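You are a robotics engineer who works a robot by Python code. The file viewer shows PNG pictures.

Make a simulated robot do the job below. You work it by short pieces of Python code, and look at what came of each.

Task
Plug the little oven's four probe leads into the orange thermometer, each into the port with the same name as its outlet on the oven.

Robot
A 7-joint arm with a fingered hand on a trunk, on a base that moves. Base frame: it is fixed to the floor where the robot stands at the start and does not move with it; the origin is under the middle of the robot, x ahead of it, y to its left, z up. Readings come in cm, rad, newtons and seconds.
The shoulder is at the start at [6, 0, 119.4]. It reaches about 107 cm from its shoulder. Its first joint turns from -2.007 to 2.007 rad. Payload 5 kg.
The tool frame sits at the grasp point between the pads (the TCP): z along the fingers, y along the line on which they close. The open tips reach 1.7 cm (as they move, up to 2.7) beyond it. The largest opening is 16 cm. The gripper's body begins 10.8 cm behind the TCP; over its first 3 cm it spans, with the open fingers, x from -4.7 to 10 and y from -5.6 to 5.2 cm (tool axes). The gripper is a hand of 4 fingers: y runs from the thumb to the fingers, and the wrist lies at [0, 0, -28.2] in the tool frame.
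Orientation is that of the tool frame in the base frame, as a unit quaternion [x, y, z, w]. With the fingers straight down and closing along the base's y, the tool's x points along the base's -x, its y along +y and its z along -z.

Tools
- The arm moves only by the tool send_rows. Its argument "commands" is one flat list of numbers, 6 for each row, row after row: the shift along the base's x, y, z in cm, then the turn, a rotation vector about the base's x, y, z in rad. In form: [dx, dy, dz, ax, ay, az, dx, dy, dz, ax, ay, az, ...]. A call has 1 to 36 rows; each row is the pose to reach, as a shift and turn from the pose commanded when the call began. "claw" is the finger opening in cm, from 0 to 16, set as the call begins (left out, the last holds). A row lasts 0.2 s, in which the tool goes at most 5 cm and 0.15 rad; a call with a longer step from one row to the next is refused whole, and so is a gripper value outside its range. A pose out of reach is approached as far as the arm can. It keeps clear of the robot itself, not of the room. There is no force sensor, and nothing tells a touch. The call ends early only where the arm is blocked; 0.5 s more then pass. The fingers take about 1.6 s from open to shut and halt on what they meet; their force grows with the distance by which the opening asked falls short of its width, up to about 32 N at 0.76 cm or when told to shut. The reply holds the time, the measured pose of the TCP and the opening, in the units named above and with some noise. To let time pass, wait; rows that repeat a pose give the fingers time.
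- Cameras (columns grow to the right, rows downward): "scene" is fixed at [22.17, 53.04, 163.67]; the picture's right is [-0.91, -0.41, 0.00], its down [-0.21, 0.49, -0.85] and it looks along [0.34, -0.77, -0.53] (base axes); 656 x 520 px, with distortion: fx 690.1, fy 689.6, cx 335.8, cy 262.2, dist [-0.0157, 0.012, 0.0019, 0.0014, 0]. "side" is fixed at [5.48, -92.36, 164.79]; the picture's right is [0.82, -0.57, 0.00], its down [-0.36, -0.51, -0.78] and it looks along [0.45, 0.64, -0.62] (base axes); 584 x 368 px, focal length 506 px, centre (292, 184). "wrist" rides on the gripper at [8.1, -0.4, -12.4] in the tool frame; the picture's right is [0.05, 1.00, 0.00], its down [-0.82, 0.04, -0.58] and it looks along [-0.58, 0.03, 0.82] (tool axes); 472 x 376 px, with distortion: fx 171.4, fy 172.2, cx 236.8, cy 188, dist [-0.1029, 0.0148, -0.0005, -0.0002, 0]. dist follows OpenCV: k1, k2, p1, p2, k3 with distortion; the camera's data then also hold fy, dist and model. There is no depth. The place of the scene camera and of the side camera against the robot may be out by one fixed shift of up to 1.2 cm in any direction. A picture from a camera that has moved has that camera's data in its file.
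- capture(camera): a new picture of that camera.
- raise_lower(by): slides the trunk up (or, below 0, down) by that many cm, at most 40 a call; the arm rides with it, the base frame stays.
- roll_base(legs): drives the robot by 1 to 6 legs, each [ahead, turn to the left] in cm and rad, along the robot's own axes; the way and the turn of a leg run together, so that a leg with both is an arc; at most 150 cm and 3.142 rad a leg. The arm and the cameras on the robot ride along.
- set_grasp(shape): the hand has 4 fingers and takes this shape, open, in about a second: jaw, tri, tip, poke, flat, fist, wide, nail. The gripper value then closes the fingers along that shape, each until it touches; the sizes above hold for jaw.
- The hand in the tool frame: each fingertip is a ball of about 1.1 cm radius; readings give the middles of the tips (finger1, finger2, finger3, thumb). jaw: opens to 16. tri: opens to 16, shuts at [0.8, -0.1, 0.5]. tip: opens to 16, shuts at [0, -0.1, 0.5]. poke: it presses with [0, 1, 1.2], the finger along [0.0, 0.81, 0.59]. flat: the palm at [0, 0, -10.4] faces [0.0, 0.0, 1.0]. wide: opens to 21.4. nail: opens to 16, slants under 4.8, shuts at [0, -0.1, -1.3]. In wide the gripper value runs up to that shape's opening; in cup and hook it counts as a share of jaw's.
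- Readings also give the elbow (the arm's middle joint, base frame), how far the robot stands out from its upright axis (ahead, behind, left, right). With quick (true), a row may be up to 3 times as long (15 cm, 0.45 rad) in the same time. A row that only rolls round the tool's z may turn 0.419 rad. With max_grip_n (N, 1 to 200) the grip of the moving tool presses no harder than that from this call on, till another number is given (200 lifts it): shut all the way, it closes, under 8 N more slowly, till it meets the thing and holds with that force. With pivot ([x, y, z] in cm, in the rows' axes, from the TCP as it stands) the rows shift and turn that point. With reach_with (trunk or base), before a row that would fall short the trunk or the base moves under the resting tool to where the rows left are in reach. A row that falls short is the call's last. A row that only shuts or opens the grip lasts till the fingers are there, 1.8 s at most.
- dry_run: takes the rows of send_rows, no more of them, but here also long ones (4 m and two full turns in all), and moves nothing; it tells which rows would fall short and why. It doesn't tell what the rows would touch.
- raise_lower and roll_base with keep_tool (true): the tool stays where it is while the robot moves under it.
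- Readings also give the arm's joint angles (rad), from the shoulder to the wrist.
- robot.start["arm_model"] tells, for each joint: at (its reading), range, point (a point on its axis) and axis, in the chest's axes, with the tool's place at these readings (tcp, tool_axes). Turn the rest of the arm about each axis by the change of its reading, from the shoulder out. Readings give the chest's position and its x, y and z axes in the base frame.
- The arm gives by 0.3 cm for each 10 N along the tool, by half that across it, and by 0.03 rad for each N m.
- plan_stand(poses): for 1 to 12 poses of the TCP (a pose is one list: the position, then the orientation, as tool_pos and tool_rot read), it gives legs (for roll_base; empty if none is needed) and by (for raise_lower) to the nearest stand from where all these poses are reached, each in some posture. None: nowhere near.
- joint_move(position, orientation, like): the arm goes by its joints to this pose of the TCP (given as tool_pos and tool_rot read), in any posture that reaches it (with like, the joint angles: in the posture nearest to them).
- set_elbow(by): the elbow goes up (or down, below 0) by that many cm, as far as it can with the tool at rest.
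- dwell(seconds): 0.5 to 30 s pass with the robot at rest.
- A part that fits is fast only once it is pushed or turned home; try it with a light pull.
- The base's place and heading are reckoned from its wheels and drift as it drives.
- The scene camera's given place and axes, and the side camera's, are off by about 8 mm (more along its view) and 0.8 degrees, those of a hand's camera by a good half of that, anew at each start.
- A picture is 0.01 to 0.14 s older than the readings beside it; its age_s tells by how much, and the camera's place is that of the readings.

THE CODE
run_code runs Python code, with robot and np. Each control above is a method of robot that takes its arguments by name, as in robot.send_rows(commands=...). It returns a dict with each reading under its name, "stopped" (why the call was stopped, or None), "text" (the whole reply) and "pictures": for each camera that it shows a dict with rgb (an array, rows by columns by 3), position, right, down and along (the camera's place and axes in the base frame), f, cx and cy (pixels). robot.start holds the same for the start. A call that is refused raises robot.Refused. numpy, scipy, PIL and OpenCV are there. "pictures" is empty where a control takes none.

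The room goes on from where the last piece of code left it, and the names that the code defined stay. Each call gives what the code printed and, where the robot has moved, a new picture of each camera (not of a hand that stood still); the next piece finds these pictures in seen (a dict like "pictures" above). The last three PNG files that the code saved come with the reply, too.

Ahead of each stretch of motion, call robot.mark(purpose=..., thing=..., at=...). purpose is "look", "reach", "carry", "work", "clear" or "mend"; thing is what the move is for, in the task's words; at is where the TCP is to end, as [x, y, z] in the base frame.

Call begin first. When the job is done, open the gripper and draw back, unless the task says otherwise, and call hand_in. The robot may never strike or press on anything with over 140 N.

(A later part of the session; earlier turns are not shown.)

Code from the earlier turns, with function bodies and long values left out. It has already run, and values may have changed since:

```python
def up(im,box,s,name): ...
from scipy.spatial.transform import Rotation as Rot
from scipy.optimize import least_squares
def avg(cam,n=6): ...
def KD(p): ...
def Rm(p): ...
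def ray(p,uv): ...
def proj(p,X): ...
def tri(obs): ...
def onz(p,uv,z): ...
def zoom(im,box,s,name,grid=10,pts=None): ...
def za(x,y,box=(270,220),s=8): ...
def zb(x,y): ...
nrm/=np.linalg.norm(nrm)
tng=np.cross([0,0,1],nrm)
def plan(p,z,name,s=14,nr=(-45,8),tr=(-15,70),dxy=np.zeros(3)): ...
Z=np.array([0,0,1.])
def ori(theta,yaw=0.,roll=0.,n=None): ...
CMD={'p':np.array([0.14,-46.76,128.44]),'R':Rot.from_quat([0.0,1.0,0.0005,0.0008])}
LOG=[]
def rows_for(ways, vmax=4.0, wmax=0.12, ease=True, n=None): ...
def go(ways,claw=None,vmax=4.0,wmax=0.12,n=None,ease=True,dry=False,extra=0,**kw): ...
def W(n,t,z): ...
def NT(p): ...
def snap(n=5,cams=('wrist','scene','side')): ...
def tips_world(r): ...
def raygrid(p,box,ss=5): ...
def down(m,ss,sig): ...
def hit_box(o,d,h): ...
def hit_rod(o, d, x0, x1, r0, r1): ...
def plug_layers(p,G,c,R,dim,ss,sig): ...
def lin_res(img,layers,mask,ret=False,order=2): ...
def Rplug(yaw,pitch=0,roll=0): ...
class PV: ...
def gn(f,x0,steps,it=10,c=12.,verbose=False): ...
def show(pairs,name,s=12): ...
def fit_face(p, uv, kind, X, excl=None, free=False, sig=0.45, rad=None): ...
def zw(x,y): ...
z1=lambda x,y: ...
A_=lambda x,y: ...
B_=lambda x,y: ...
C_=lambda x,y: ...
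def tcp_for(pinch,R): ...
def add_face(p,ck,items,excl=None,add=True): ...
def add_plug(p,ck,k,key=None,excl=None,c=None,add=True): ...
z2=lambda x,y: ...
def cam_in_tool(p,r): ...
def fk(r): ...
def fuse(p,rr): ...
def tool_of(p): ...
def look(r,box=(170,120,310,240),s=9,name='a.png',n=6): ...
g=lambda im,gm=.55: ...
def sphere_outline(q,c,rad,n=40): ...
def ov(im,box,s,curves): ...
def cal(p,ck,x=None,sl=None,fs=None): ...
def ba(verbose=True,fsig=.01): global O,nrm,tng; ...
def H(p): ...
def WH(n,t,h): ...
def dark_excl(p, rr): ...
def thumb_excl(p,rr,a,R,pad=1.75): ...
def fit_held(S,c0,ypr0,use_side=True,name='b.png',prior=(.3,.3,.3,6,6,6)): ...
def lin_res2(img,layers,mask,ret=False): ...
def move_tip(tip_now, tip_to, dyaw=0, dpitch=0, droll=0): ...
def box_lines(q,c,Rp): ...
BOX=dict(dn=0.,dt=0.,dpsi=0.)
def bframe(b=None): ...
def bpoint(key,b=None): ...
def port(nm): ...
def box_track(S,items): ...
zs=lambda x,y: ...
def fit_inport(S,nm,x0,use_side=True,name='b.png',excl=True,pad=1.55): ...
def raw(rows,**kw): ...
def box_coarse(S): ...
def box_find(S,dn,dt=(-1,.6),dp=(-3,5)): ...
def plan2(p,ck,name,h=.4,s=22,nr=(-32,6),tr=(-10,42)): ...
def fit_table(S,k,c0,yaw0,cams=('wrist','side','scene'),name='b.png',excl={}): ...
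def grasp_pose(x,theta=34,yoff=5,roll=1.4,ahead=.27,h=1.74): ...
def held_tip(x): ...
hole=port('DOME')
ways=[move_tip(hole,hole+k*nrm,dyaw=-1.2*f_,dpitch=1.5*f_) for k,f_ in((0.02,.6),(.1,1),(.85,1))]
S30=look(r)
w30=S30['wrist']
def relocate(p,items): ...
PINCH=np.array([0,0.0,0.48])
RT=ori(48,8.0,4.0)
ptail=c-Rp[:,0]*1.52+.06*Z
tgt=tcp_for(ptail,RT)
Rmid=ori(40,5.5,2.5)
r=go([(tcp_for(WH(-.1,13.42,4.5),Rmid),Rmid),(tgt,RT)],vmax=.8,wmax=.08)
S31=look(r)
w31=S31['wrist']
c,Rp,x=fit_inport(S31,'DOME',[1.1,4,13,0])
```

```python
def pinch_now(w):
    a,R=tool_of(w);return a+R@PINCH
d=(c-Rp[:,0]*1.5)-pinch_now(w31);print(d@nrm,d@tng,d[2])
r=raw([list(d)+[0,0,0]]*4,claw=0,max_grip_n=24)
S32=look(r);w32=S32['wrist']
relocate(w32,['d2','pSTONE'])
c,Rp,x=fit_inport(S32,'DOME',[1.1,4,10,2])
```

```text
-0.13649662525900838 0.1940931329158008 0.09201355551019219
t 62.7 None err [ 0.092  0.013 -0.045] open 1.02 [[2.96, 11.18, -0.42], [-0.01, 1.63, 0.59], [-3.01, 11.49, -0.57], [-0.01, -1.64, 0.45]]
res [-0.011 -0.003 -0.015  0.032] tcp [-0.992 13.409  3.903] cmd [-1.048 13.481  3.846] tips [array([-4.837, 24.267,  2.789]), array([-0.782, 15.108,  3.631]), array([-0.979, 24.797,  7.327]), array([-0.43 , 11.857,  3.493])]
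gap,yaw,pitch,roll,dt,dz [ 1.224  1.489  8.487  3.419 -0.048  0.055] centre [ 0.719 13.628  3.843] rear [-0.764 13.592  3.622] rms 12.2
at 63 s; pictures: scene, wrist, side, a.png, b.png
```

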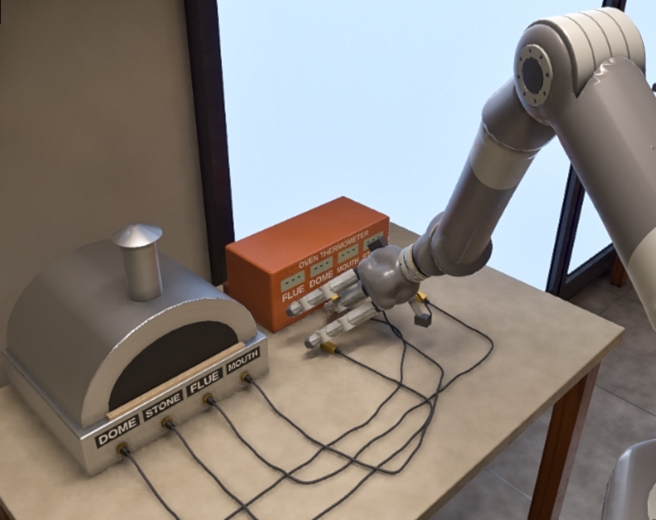

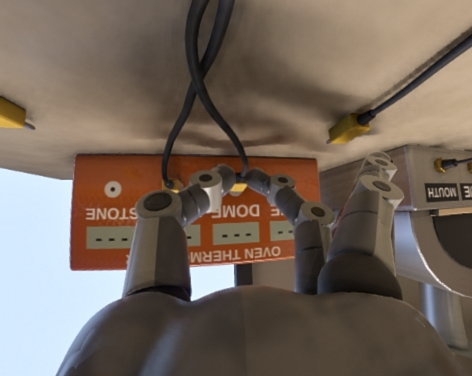

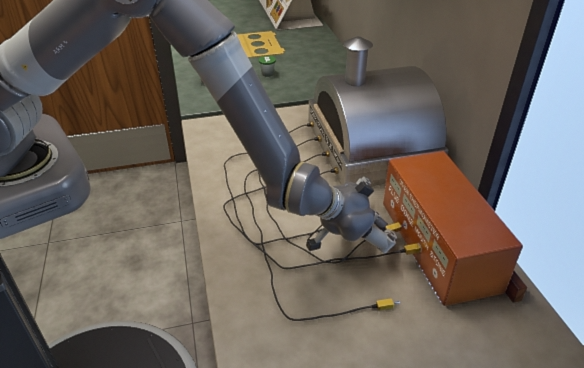

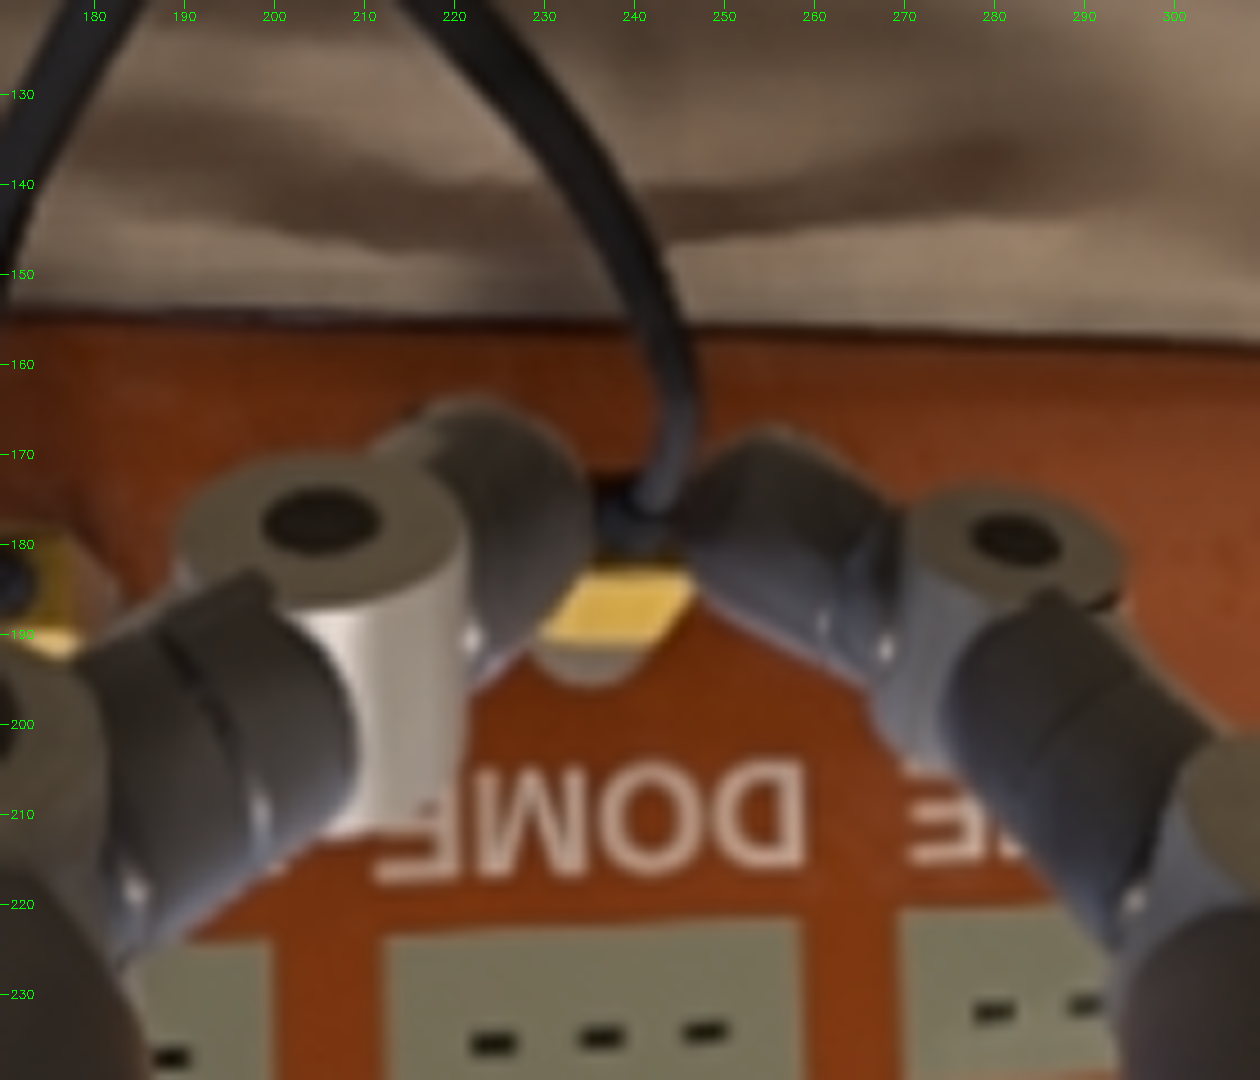

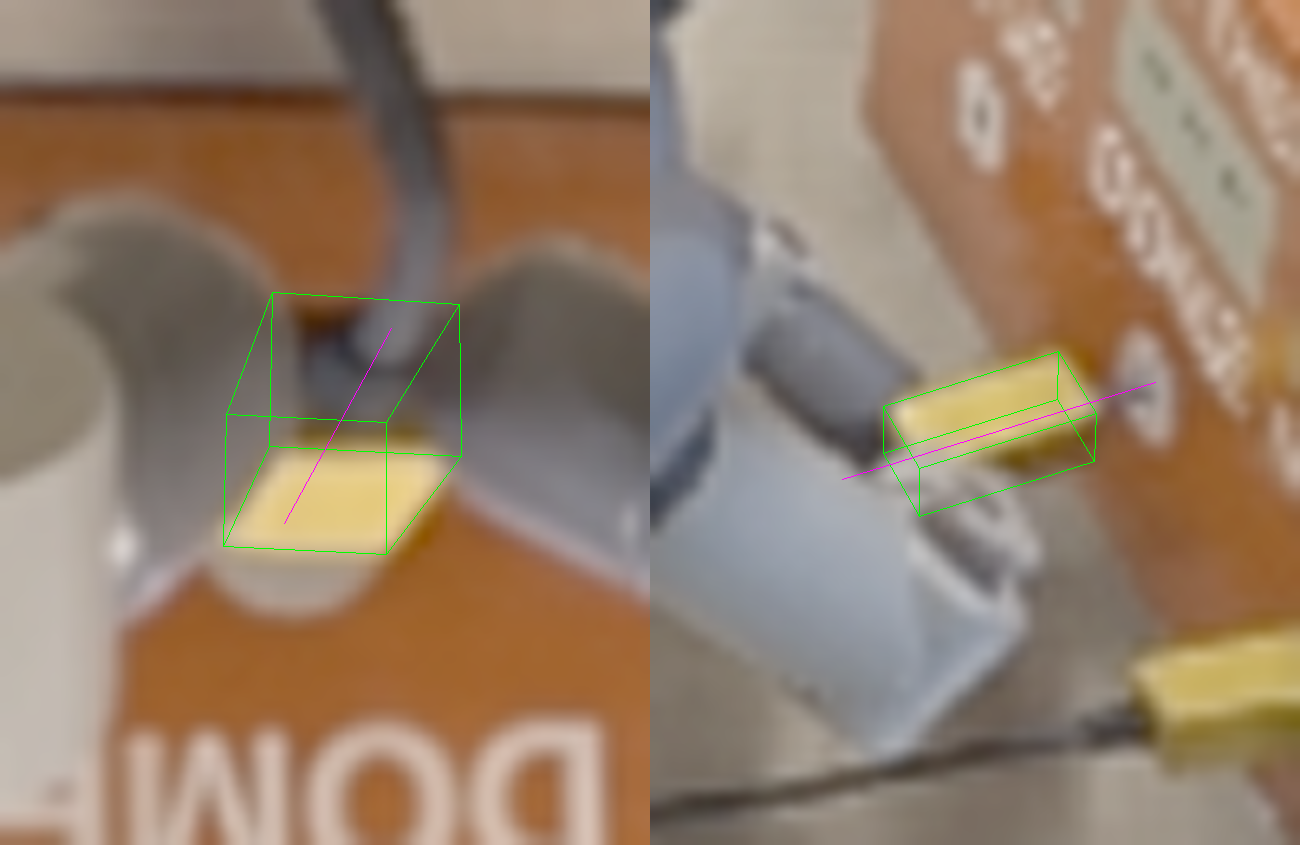

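```python
import inspect
print(H(CMD[0]) if isinstance(CMD,(list,tuple)) else CMD)
print(H(c),x,Rp)
```

```text
{'p': array([ 63.46 , -40.749,  92.015]), 'R': Rotation.from_matrix(array([[-0.641,  0.22 ,  0.735],
                            [ 0.198,  0.973, -0.119],
                            [-0.741,  0.07 , -0.668]]))}
[ 0.719 13.628  3.843] [ 1.224  1.489  8.487  3.419 -0.048  0.055] [[ 0.933  0.323 -0.159]
 [-0.328  0.945 -0.007]
 [ 0.148  0.059  0.987]]
at 63 s; pictures: none, as the robot has not moved
```

```python
hole=c+Rp[:,0]*(1.5+x[0]);print(H(hole),H(port('DOME')))
p1,R1=move_tip(hole,port('DOME')+0.12*nrm,dyaw=-1.5,dpitch=-8.5)
print(H(p1))
robot.mark(purpose='work',thing='DOME probe plug into the DOME port',at=[float(v) for v in p1+1.9*nrm])
r=go([(p1,R1)],n=4,extra=1)
S33=look(r)
c,Rp,x=fit_inport(S33,'DOME',[1.1,0,0,3])
```

```text
[ 3.412 13.693  4.245] [ 3.412 13.742  4.19 ]
[-0.942 13.646  4.455]
rows 5 t 63.8 stopped None pos [63.59, -40.75, 92.81] err(n,t,z) [ 0.016 -0.12   0.186] rot err [-0.001 -0.001 -0.002] open 1.02 tips [[3.03, 10.19, 0.18], [-0.01, 1.63, 0.59], [-3.03, 9.63, 0.4], [-0.01, -1.64, 0.45]]
gap,yaw,pitch,roll,dt,dz [ 1.093 -1.243  0.839  1.382 -0.015  0.011] centre [ 0.82  13.787  4.163] rear [-0.68  13.823  4.142] rms 9.7
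at 64 s; pictures: scene, wrist, side, a.png, b.png
```

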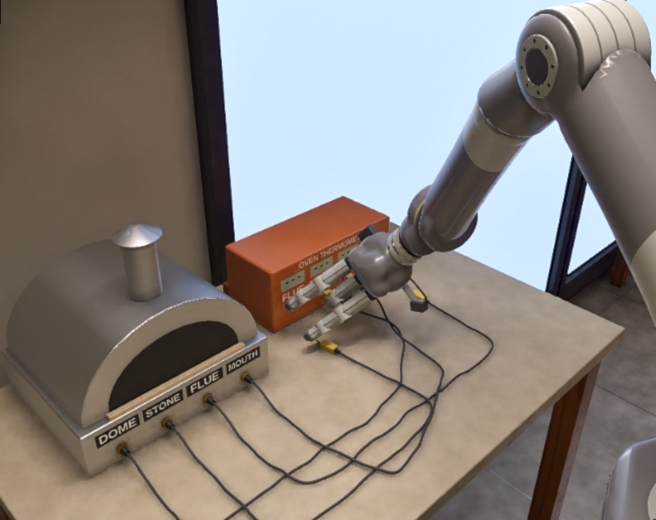

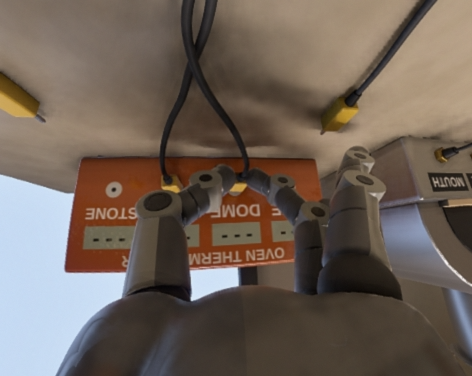

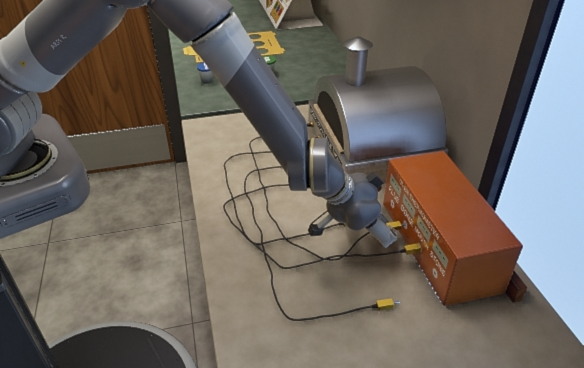

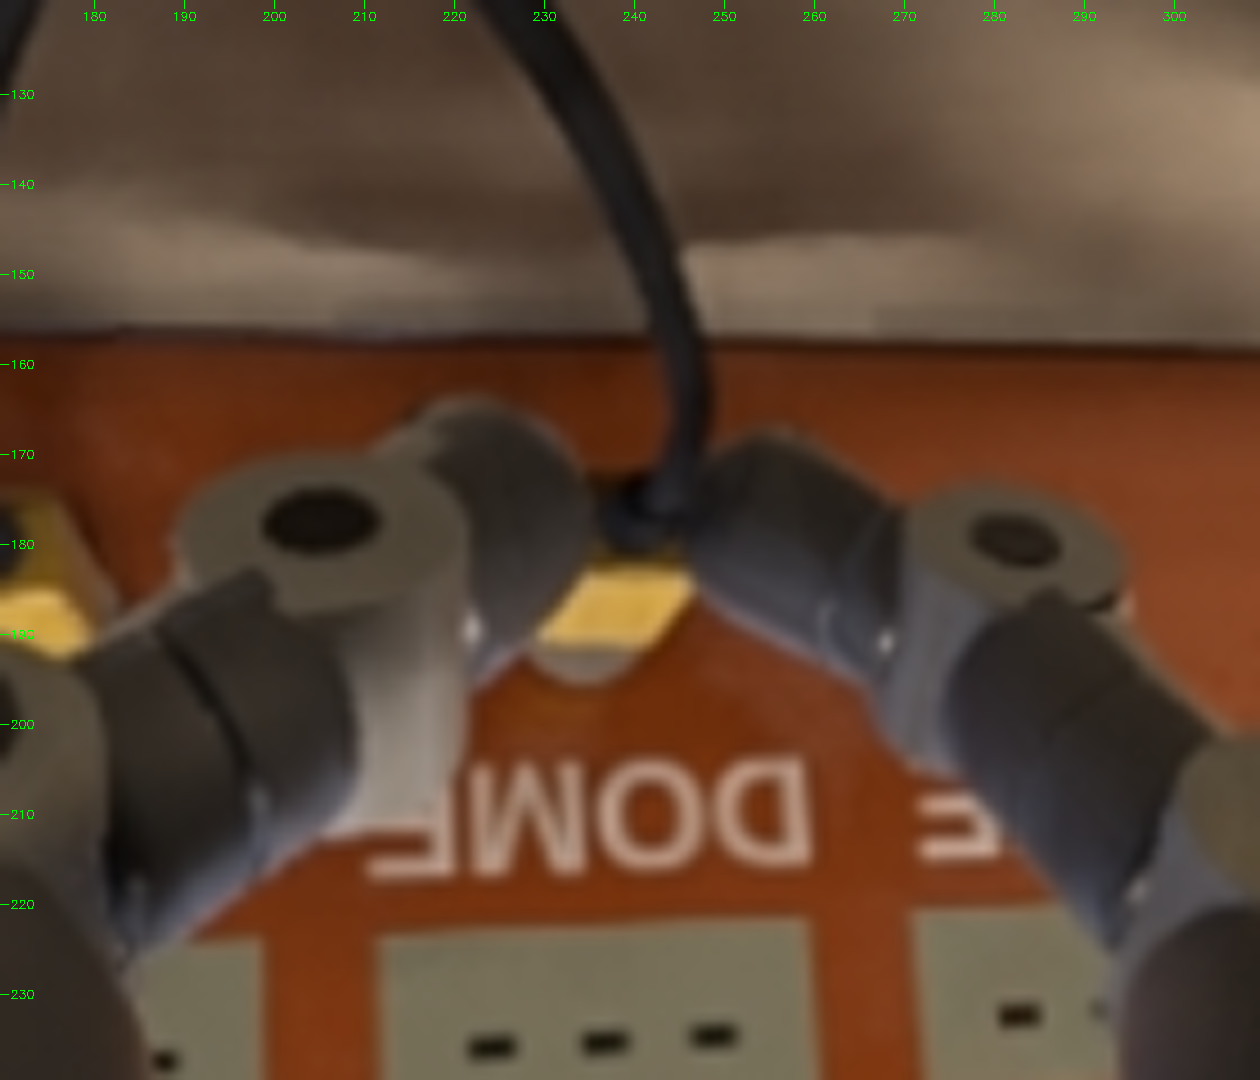

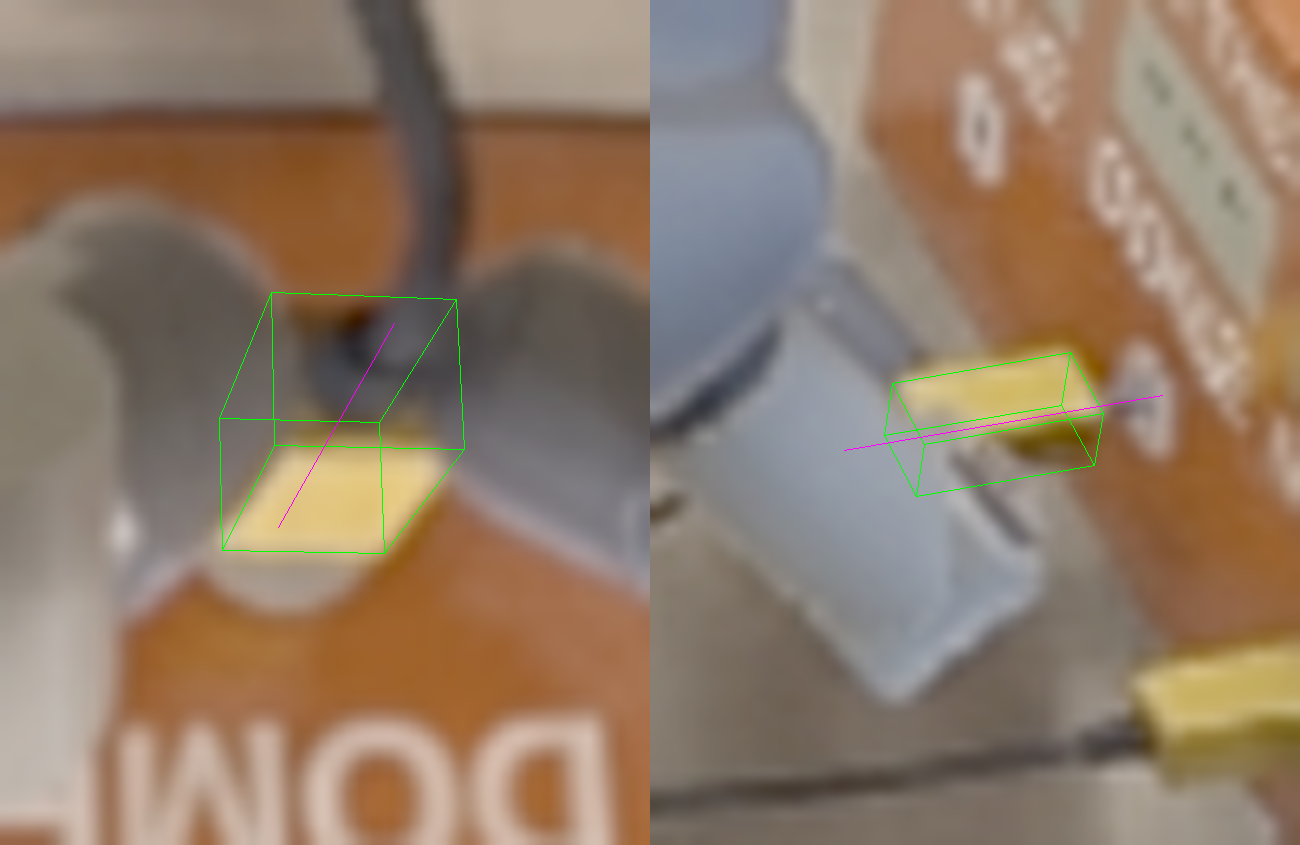

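```python
def tipsH(r):
    R=Rot.from_quat(r['tool_rot']);a=np.array(r['tool_pos'])
    return [H(a+R.apply(t)) for t in r['fingertips']]
for t in tipsH(r): print(t)
for L in LOG[-16:]:
    print(L['time_s'],H(np.array(L['tool_pos'])),L['opening'],[np.round(t,2) for t in tipsH(L)][0::2])
```

```text
[-4.163 23.587  3.481]
[-0.71  15.22   4.339]
[ 0.71  23.186  7.11 ]
[-0.473 11.96   4.157]
36.2 [-2.008  6.507  4.661] 0.9 [array([-5.12, 16.69,  3.  ]), array([-0.51, 17.01,  6.71])]
38.5 [1.247 6.639 4.551] 0.79 [array([-1.63, 15.91,  2.53]), array([ 2.81, 16.95,  6.51])]
40.5 [-0.185  6.749  4.381] 1.98 [array([-4.23, 18.85,  3.47]), array([-0.01, 19.15,  7.59])]
43.0 [0.139 6.711 4.461] 1.18 [array([-2.75, 16.78,  2.36]), array([ 1.6 , 17.13,  6.5 ])]
43.9 [0.085 6.883 4.611] 1.14 [array([-2.77, 16.95,  2.47]), array([ 1.55, 17.3 ,  6.65])]
45.5 [0.023 6.764 4.391] 1.86 [array([-3.87, 18.77,  3.3 ]), array([ 0.39, 19.01,  7.53])]
47.7 [-10.261   4.864   4.401] 1.99 [array([-13.89,  16.99,   3.96]), array([-9.03, 17.13,  7.38])]
49.1 [-10.269   4.883   1.911] 1.98 [array([-13.87,  17.02,   1.45]), array([-9.01, 17.15,  4.88])]
51.0 [-10.236   4.853   1.881] 0.85 [array([-13.3 ,  15.61,   0.66]), array([-8.06, 14.96,  3.72])]
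53.9 [-3.276 13.716  5.271] 0.72 [array([-6.16, 23.08,  3.43]), array([-1.1 , 23.29,  6.71])]
56.1 [-0.528 13.634  5.641] 0.79 [array([-3.57, 22.95,  3.81]), array([ 1.37, 23.32,  7.23])]
58.4 [ 0.267 13.679  5.631] 0.01 [array([-2.75, 24.1 ,  4.1 ]), array([ 2.12, 24.42,  7.76])]
59.8 [ 0.353 13.509  5.501] 2.2 [array([-3.67, 25.69,  5.07]), array([ 1.17, 25.98,  8.68])]
61.5 [-0.85  13.128  3.701] 2.21 [array([-5.68, 25.01,  3.21]), array([-1.68, 25.35,  7.73])]
62.7 [-0.956 13.493  3.801] 1.02 [array([-4.82, 24.35,  2.68]), array([-0.96, 24.89,  7.21])]
63.8 [-0.926 13.526  4.641] 1.02 [array([-4.16, 23.59,  3.48]), array([ 0.71, 23.19,  7.11])]
at 64 s; pictures: none, as the robot has not moved
```

```python
p0=CMD['p'].copy()
r=go([(p0+1.85*nrm,None)],n=6,extra=2)
S34=look(r)
c,Rp,x=fit_inport(S34,'DOME',[0.1,-1,0.5,1.4])
for t in tipsH(r): print(t)
```

```text
rows 8 t 65.5 stopped None pos [64.77, -41.08, 92.59] err(n,t,z) [-0.614 -0.01  -0.034] rot err [-0.001  0.003 -0.002] open 1.1 tips [[3.03, 10.19, 0.18], [-0.01, 1.63, 0.59], [-3.03, 9.63, 0.4], [-0.02, -1.52, 0.29]]
gap,yaw,pitch,roll,dt,dz [ 0.051 -0.878  1.994  1.585 -0.02   0.006] centre [ 1.863 13.748  4.142] rear [ 0.364 13.773  4.09 ] rms 9.6
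[-2.947 23.696  3.265]
[ 0.51  15.329  4.117]
[ 1.94  23.297  6.876]
[ 0.641 12.168  4.076]
at 66 s; pictures: scene, wrist, side, a.png, b.png
```

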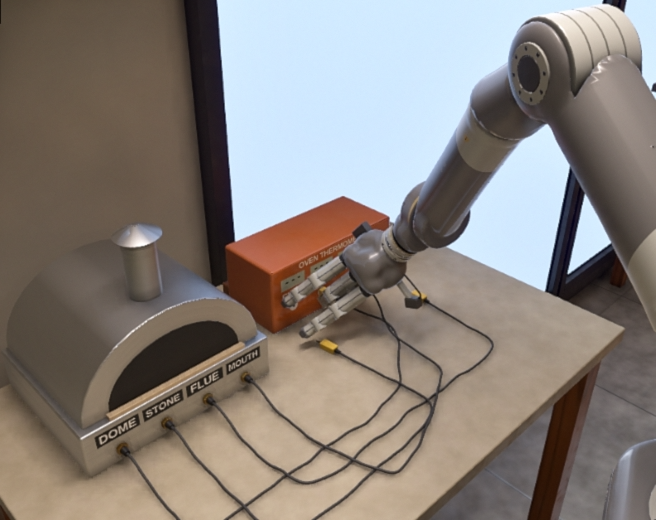

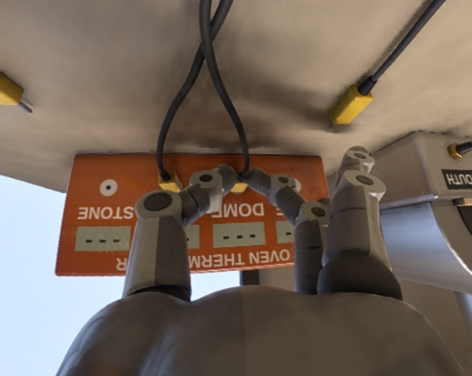

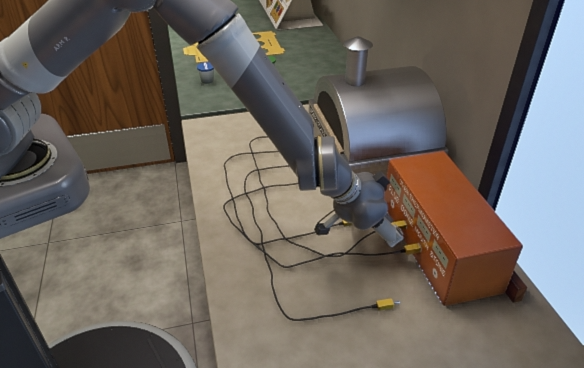

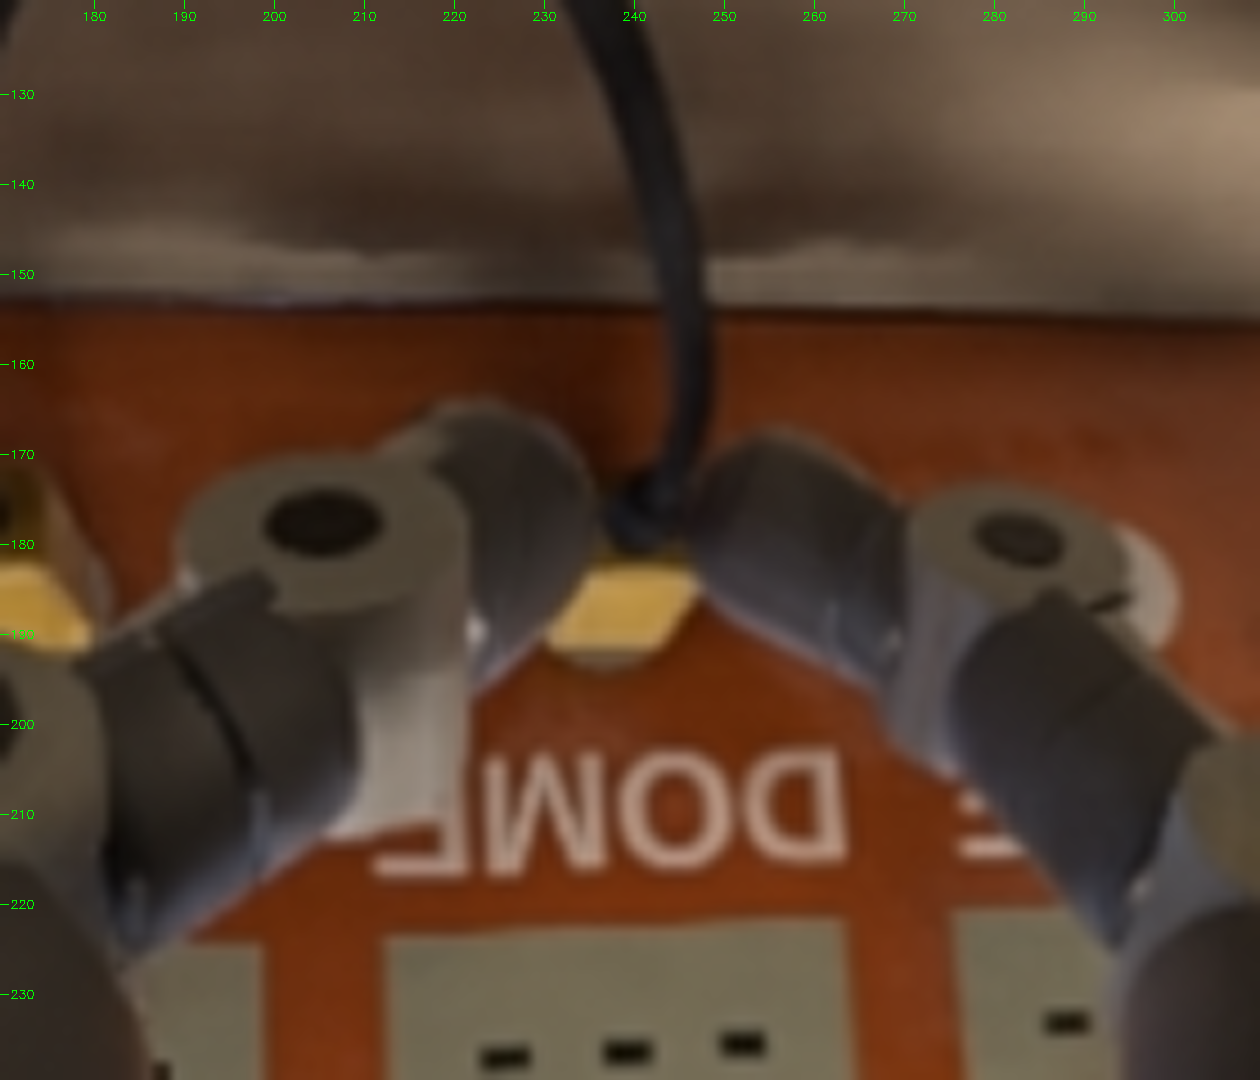

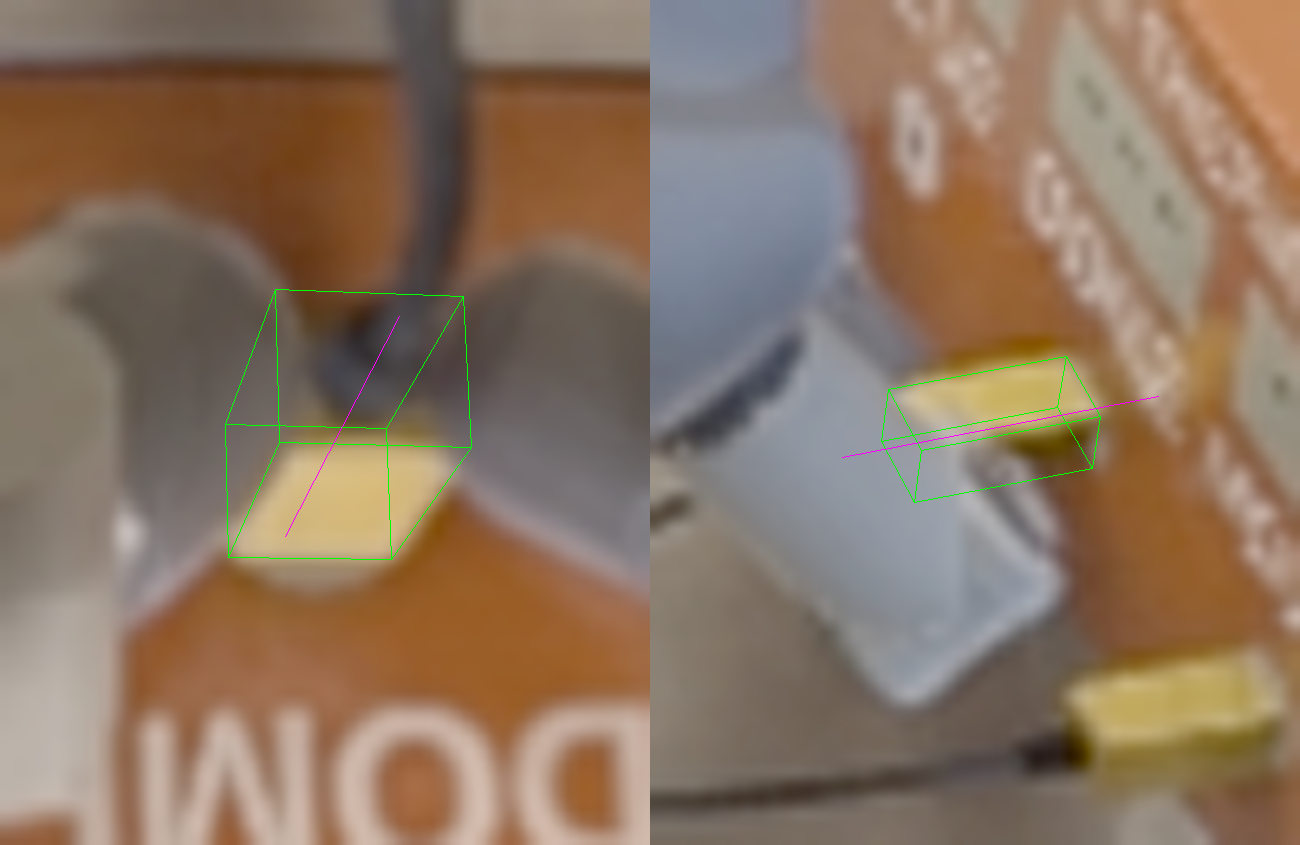

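```python
robot.mark(purpose='work',thing='DOME probe plug: light pull to check it',at=[float(v) for v in CMD['p']-1.0*nrm])
r=go([(CMD['p']-1.02*nrm,None)],n=3,extra=2)
S35=look(r)
c,Rp,x=fit_inport(S35,'DOME',[0.1,-1,0.5,1.4])
```

```text
rows 5 t 66.6 stopped None pos [64.47, -40.99, 92.64] err(n,t,z) [ 0.094 -0.032  0.016] rot err [-0.001 -0.001 -0.002] open 1.02 tips [[3.03, 10.19, 0.18], [-0.01, 1.63, 0.59], [-3.05, 9.53, 0.37], [0.0, -1.63, 0.45]]
gap,yaw,pitch,roll,dt,dz [ 0.094 -1.183  1.972  0.569 -0.044  0.014] centre [ 1.82  13.734  4.15 ] rear [ 0.321 13.767  4.098] rms 10.6
at 67 s; pictures: scene, wrist, side, a.png, b.png
```

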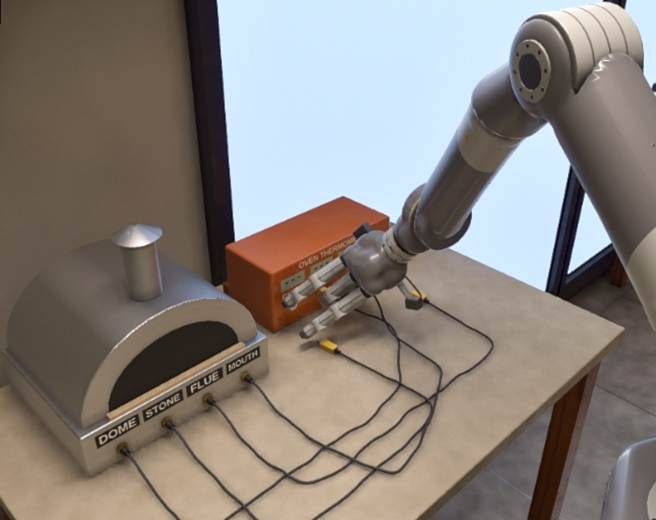

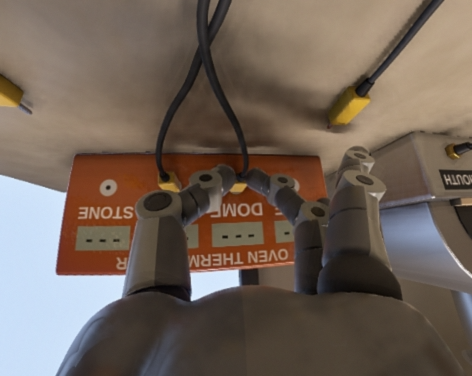

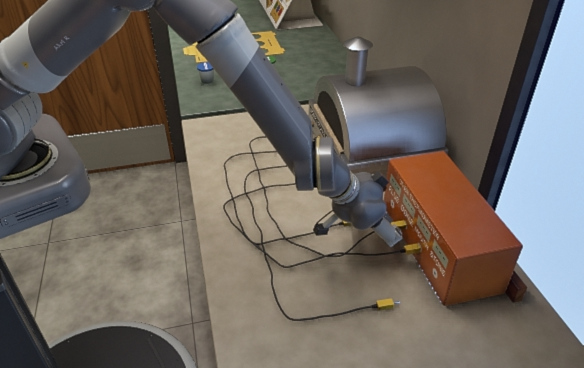

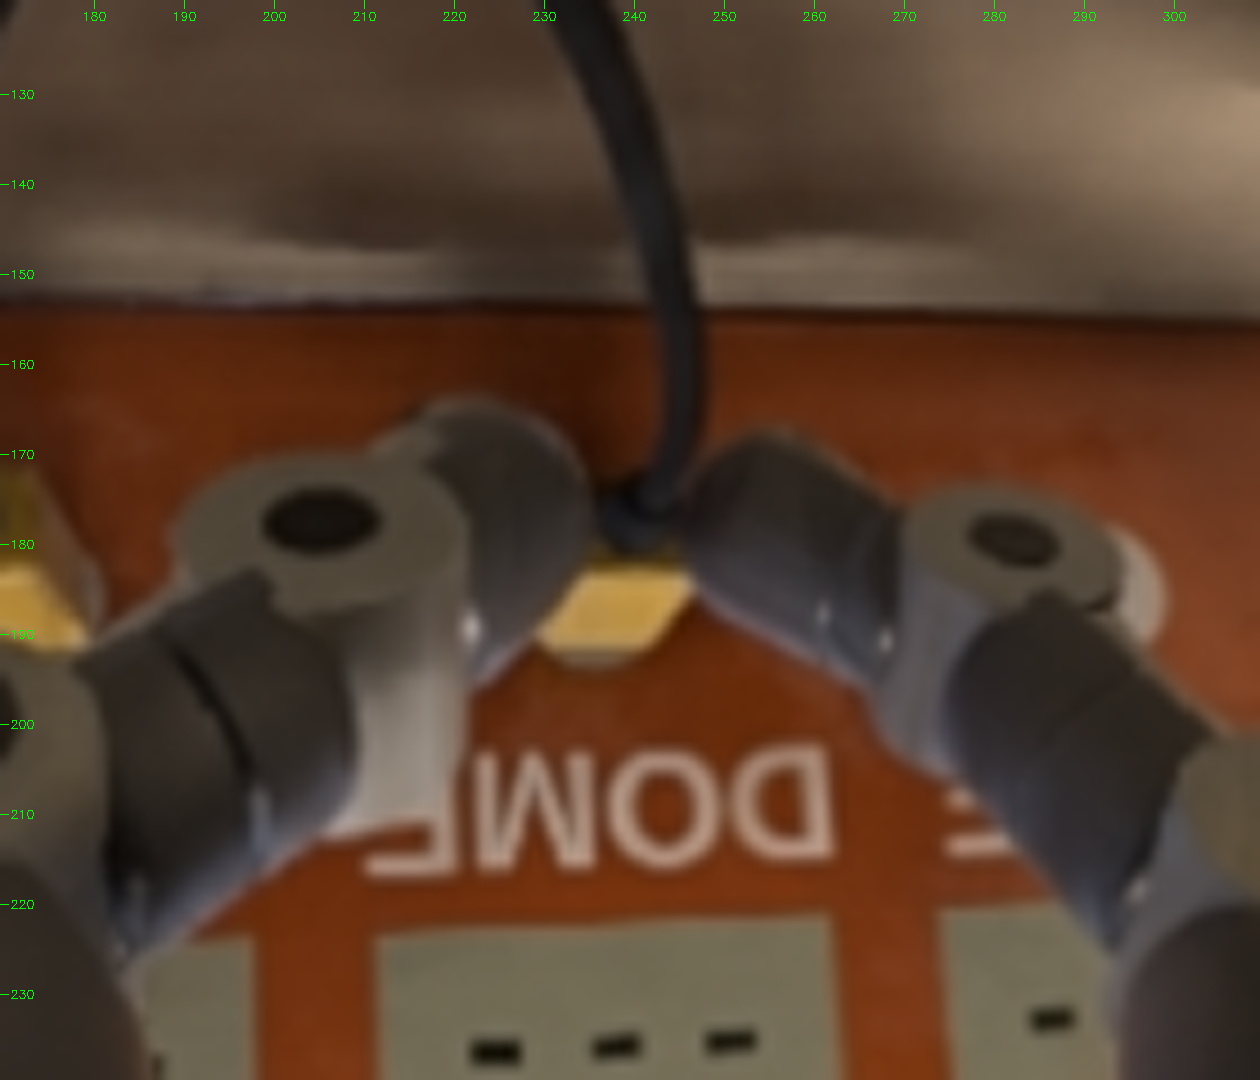

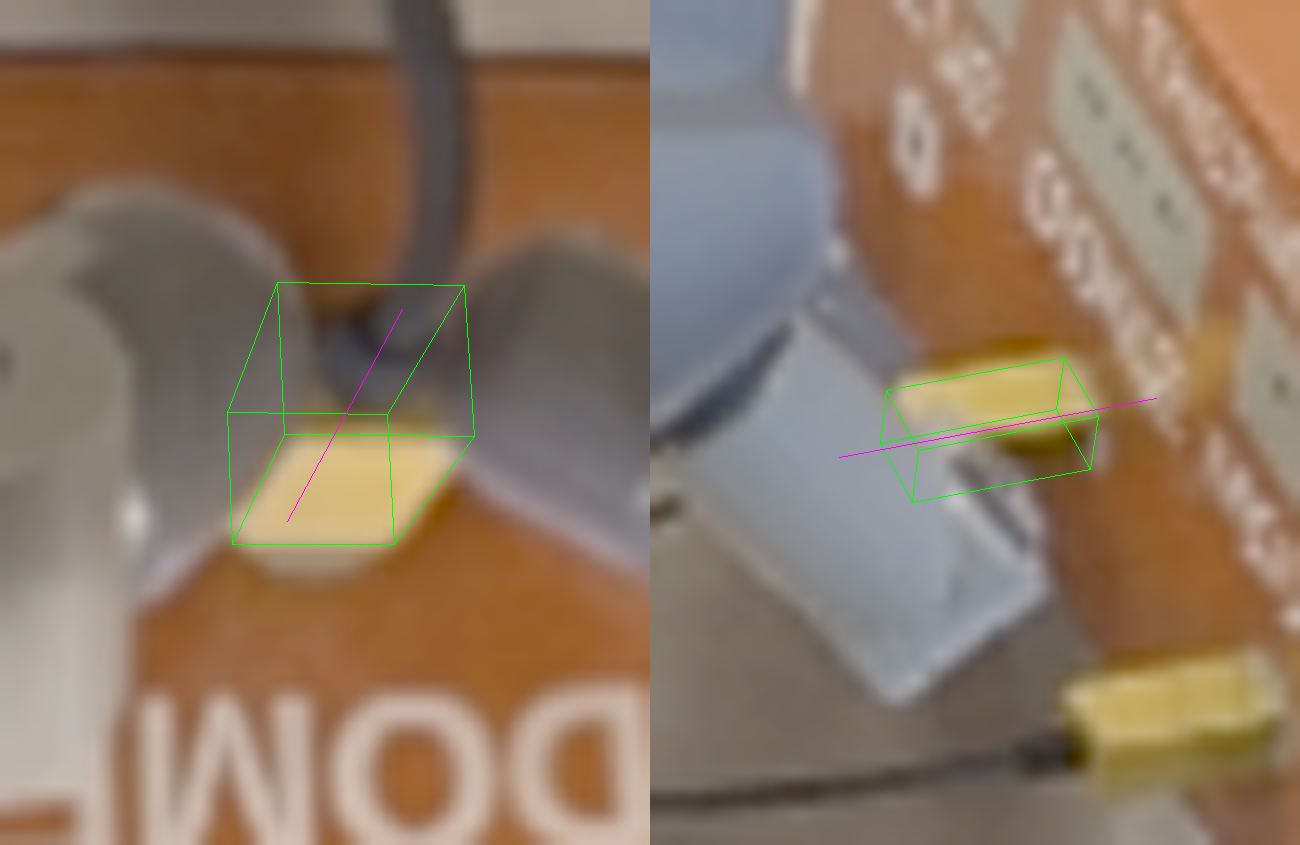

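```python
r=go([(CMD['p']-0.2*nrm,None)],n=1,extra=1)
S36=look(r)
c,Rp,x=fit_inport(S36,'DOME',[0.1,-1,0.5,1.4])
```

```text
rows 2 t 67.1 stopped None pos [64.43, -40.99, 92.65] err(n,t,z) [ 0.256 -0.046  0.026] rot err [-0.003 -0.003 -0.003] open 1.01 tips [[3.03, 10.19, 0.18], [0.0, 1.47, 0.55], [-3.05, 9.53, 0.37], [0.0, -1.63, 0.45]]
gap,yaw,pitch,roll,dt,dz [ 0.111 -0.317  2.36  -0.179 -0.047 -0.01 ] centre [ 1.802 13.706  4.114] rear [ 0.304 13.717  4.052] rms 11.2
at 67 s; pictures: scene, wrist, side, a.png, b.png
```

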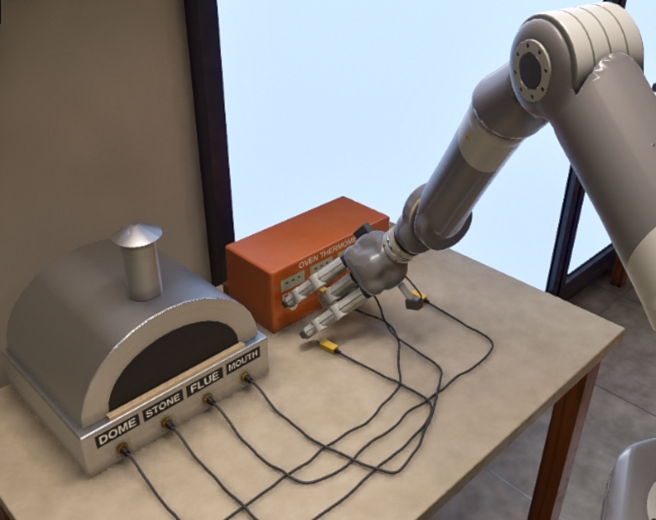

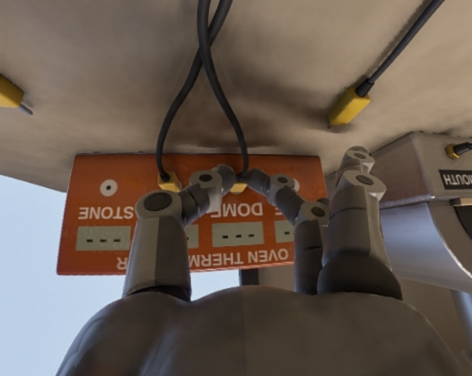

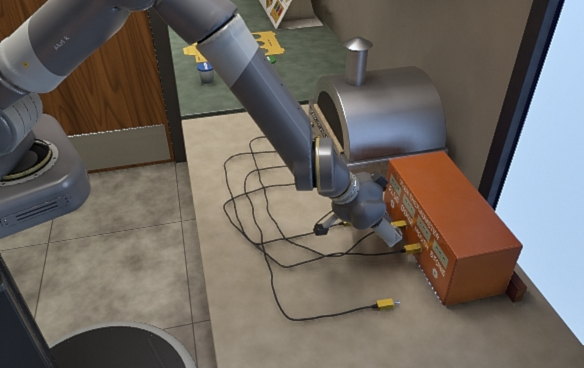

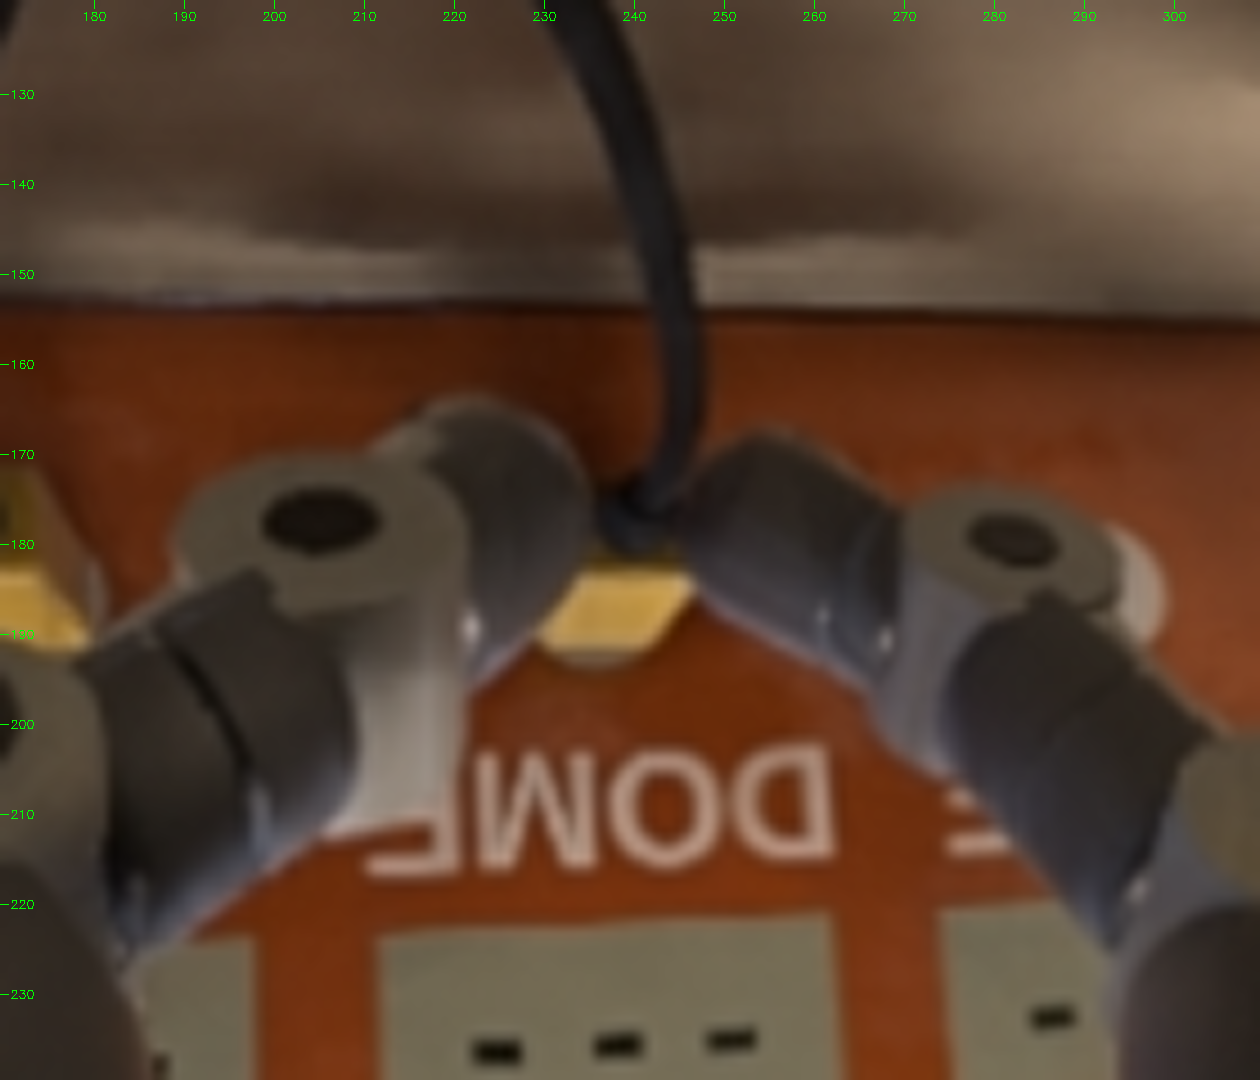

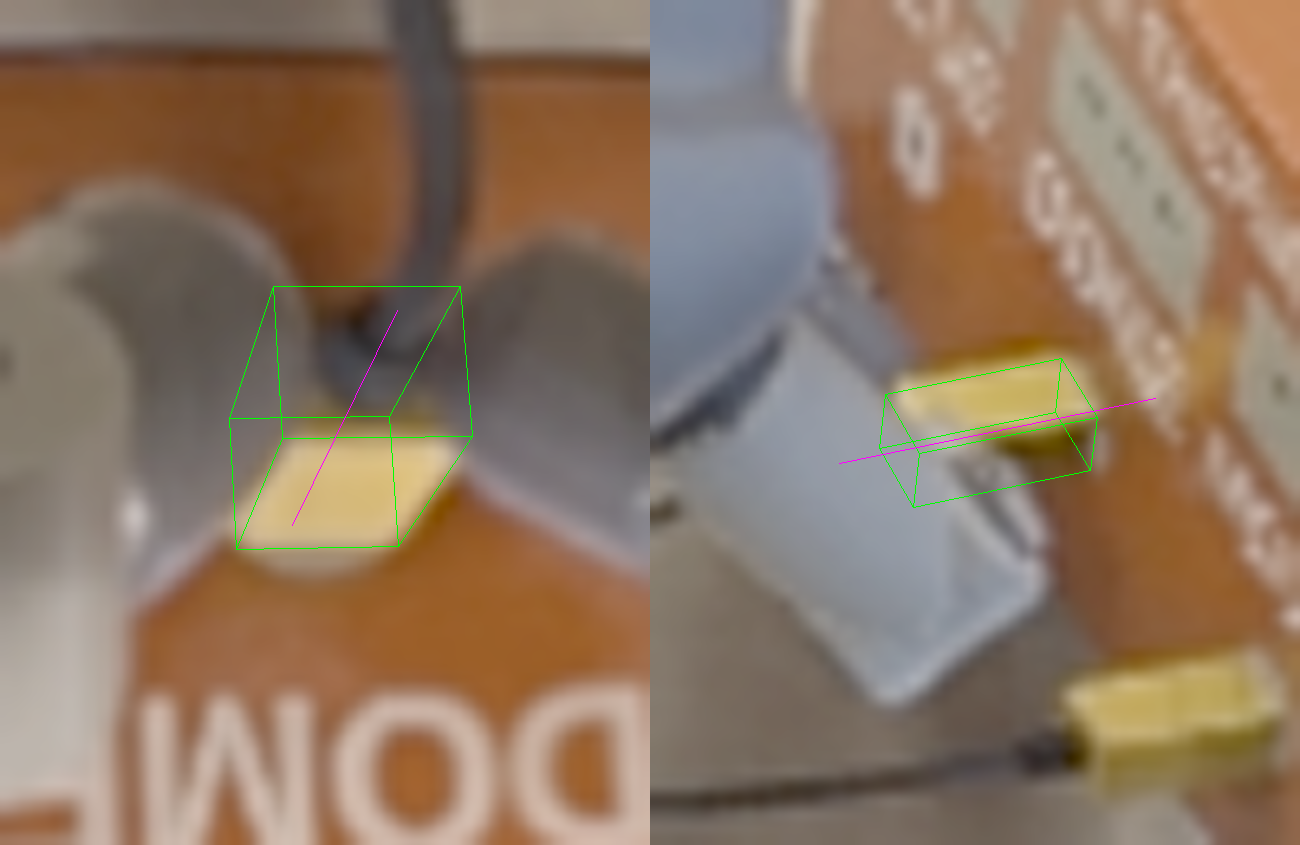

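```python
w=S36['wrist'];relocate(w,['d2','d4','pSTONE'])
xA=fit_table(S36,'A',(-6.08,21.15),4,cams=('wrist','scene'),name='b.png',excl={'wrist':dark_excl(w,w['rd'])})
xA1=fit_table(S36,'A',(-6.08,21.15),4,cams=('scene',),name='c.png')
xA2=fit_table(S36,'A',(-6.08,21.15),4,cams=('wrist',),name='c.png',excl={'wrist':dark_excl(w,w['rd'])})
plan2(S36['scene'],'scene','c.png',h=0.2,nr=(-35,8),tr=(-10,45))
plan2(S36['side'],'side','d.png',h=0.2,nr=(-35,8),tr=(-10,45))
```

```text
res [ 0.    -0.022  0.091  0.048 -0.07  -0.001] tcp [ 0.083 13.625  4.506] cmd [-0.312 13.646  4.455] tips [array([-3.141, 23.689,  3.334]), array([ 0.285, 15.154,  4.215]), array([ 1.726, 23.18 ,  7.007]), array([ 0.527, 12.068,  4.018])]
A ('wrist', 'scene') [-6.084 21.128  5.838] 15.8 rear [-7.577 20.975  0.585]
A ('scene',) [-6.063 21.087  2.903] 14.6 rear [-7.561 21.011  0.585]
A ('wrist',) [-6.082 21.12   7.089] 15.7 rear [-7.57  20.935  0.585]
at 67 s; pictures: b.png, c.png, d.png
```

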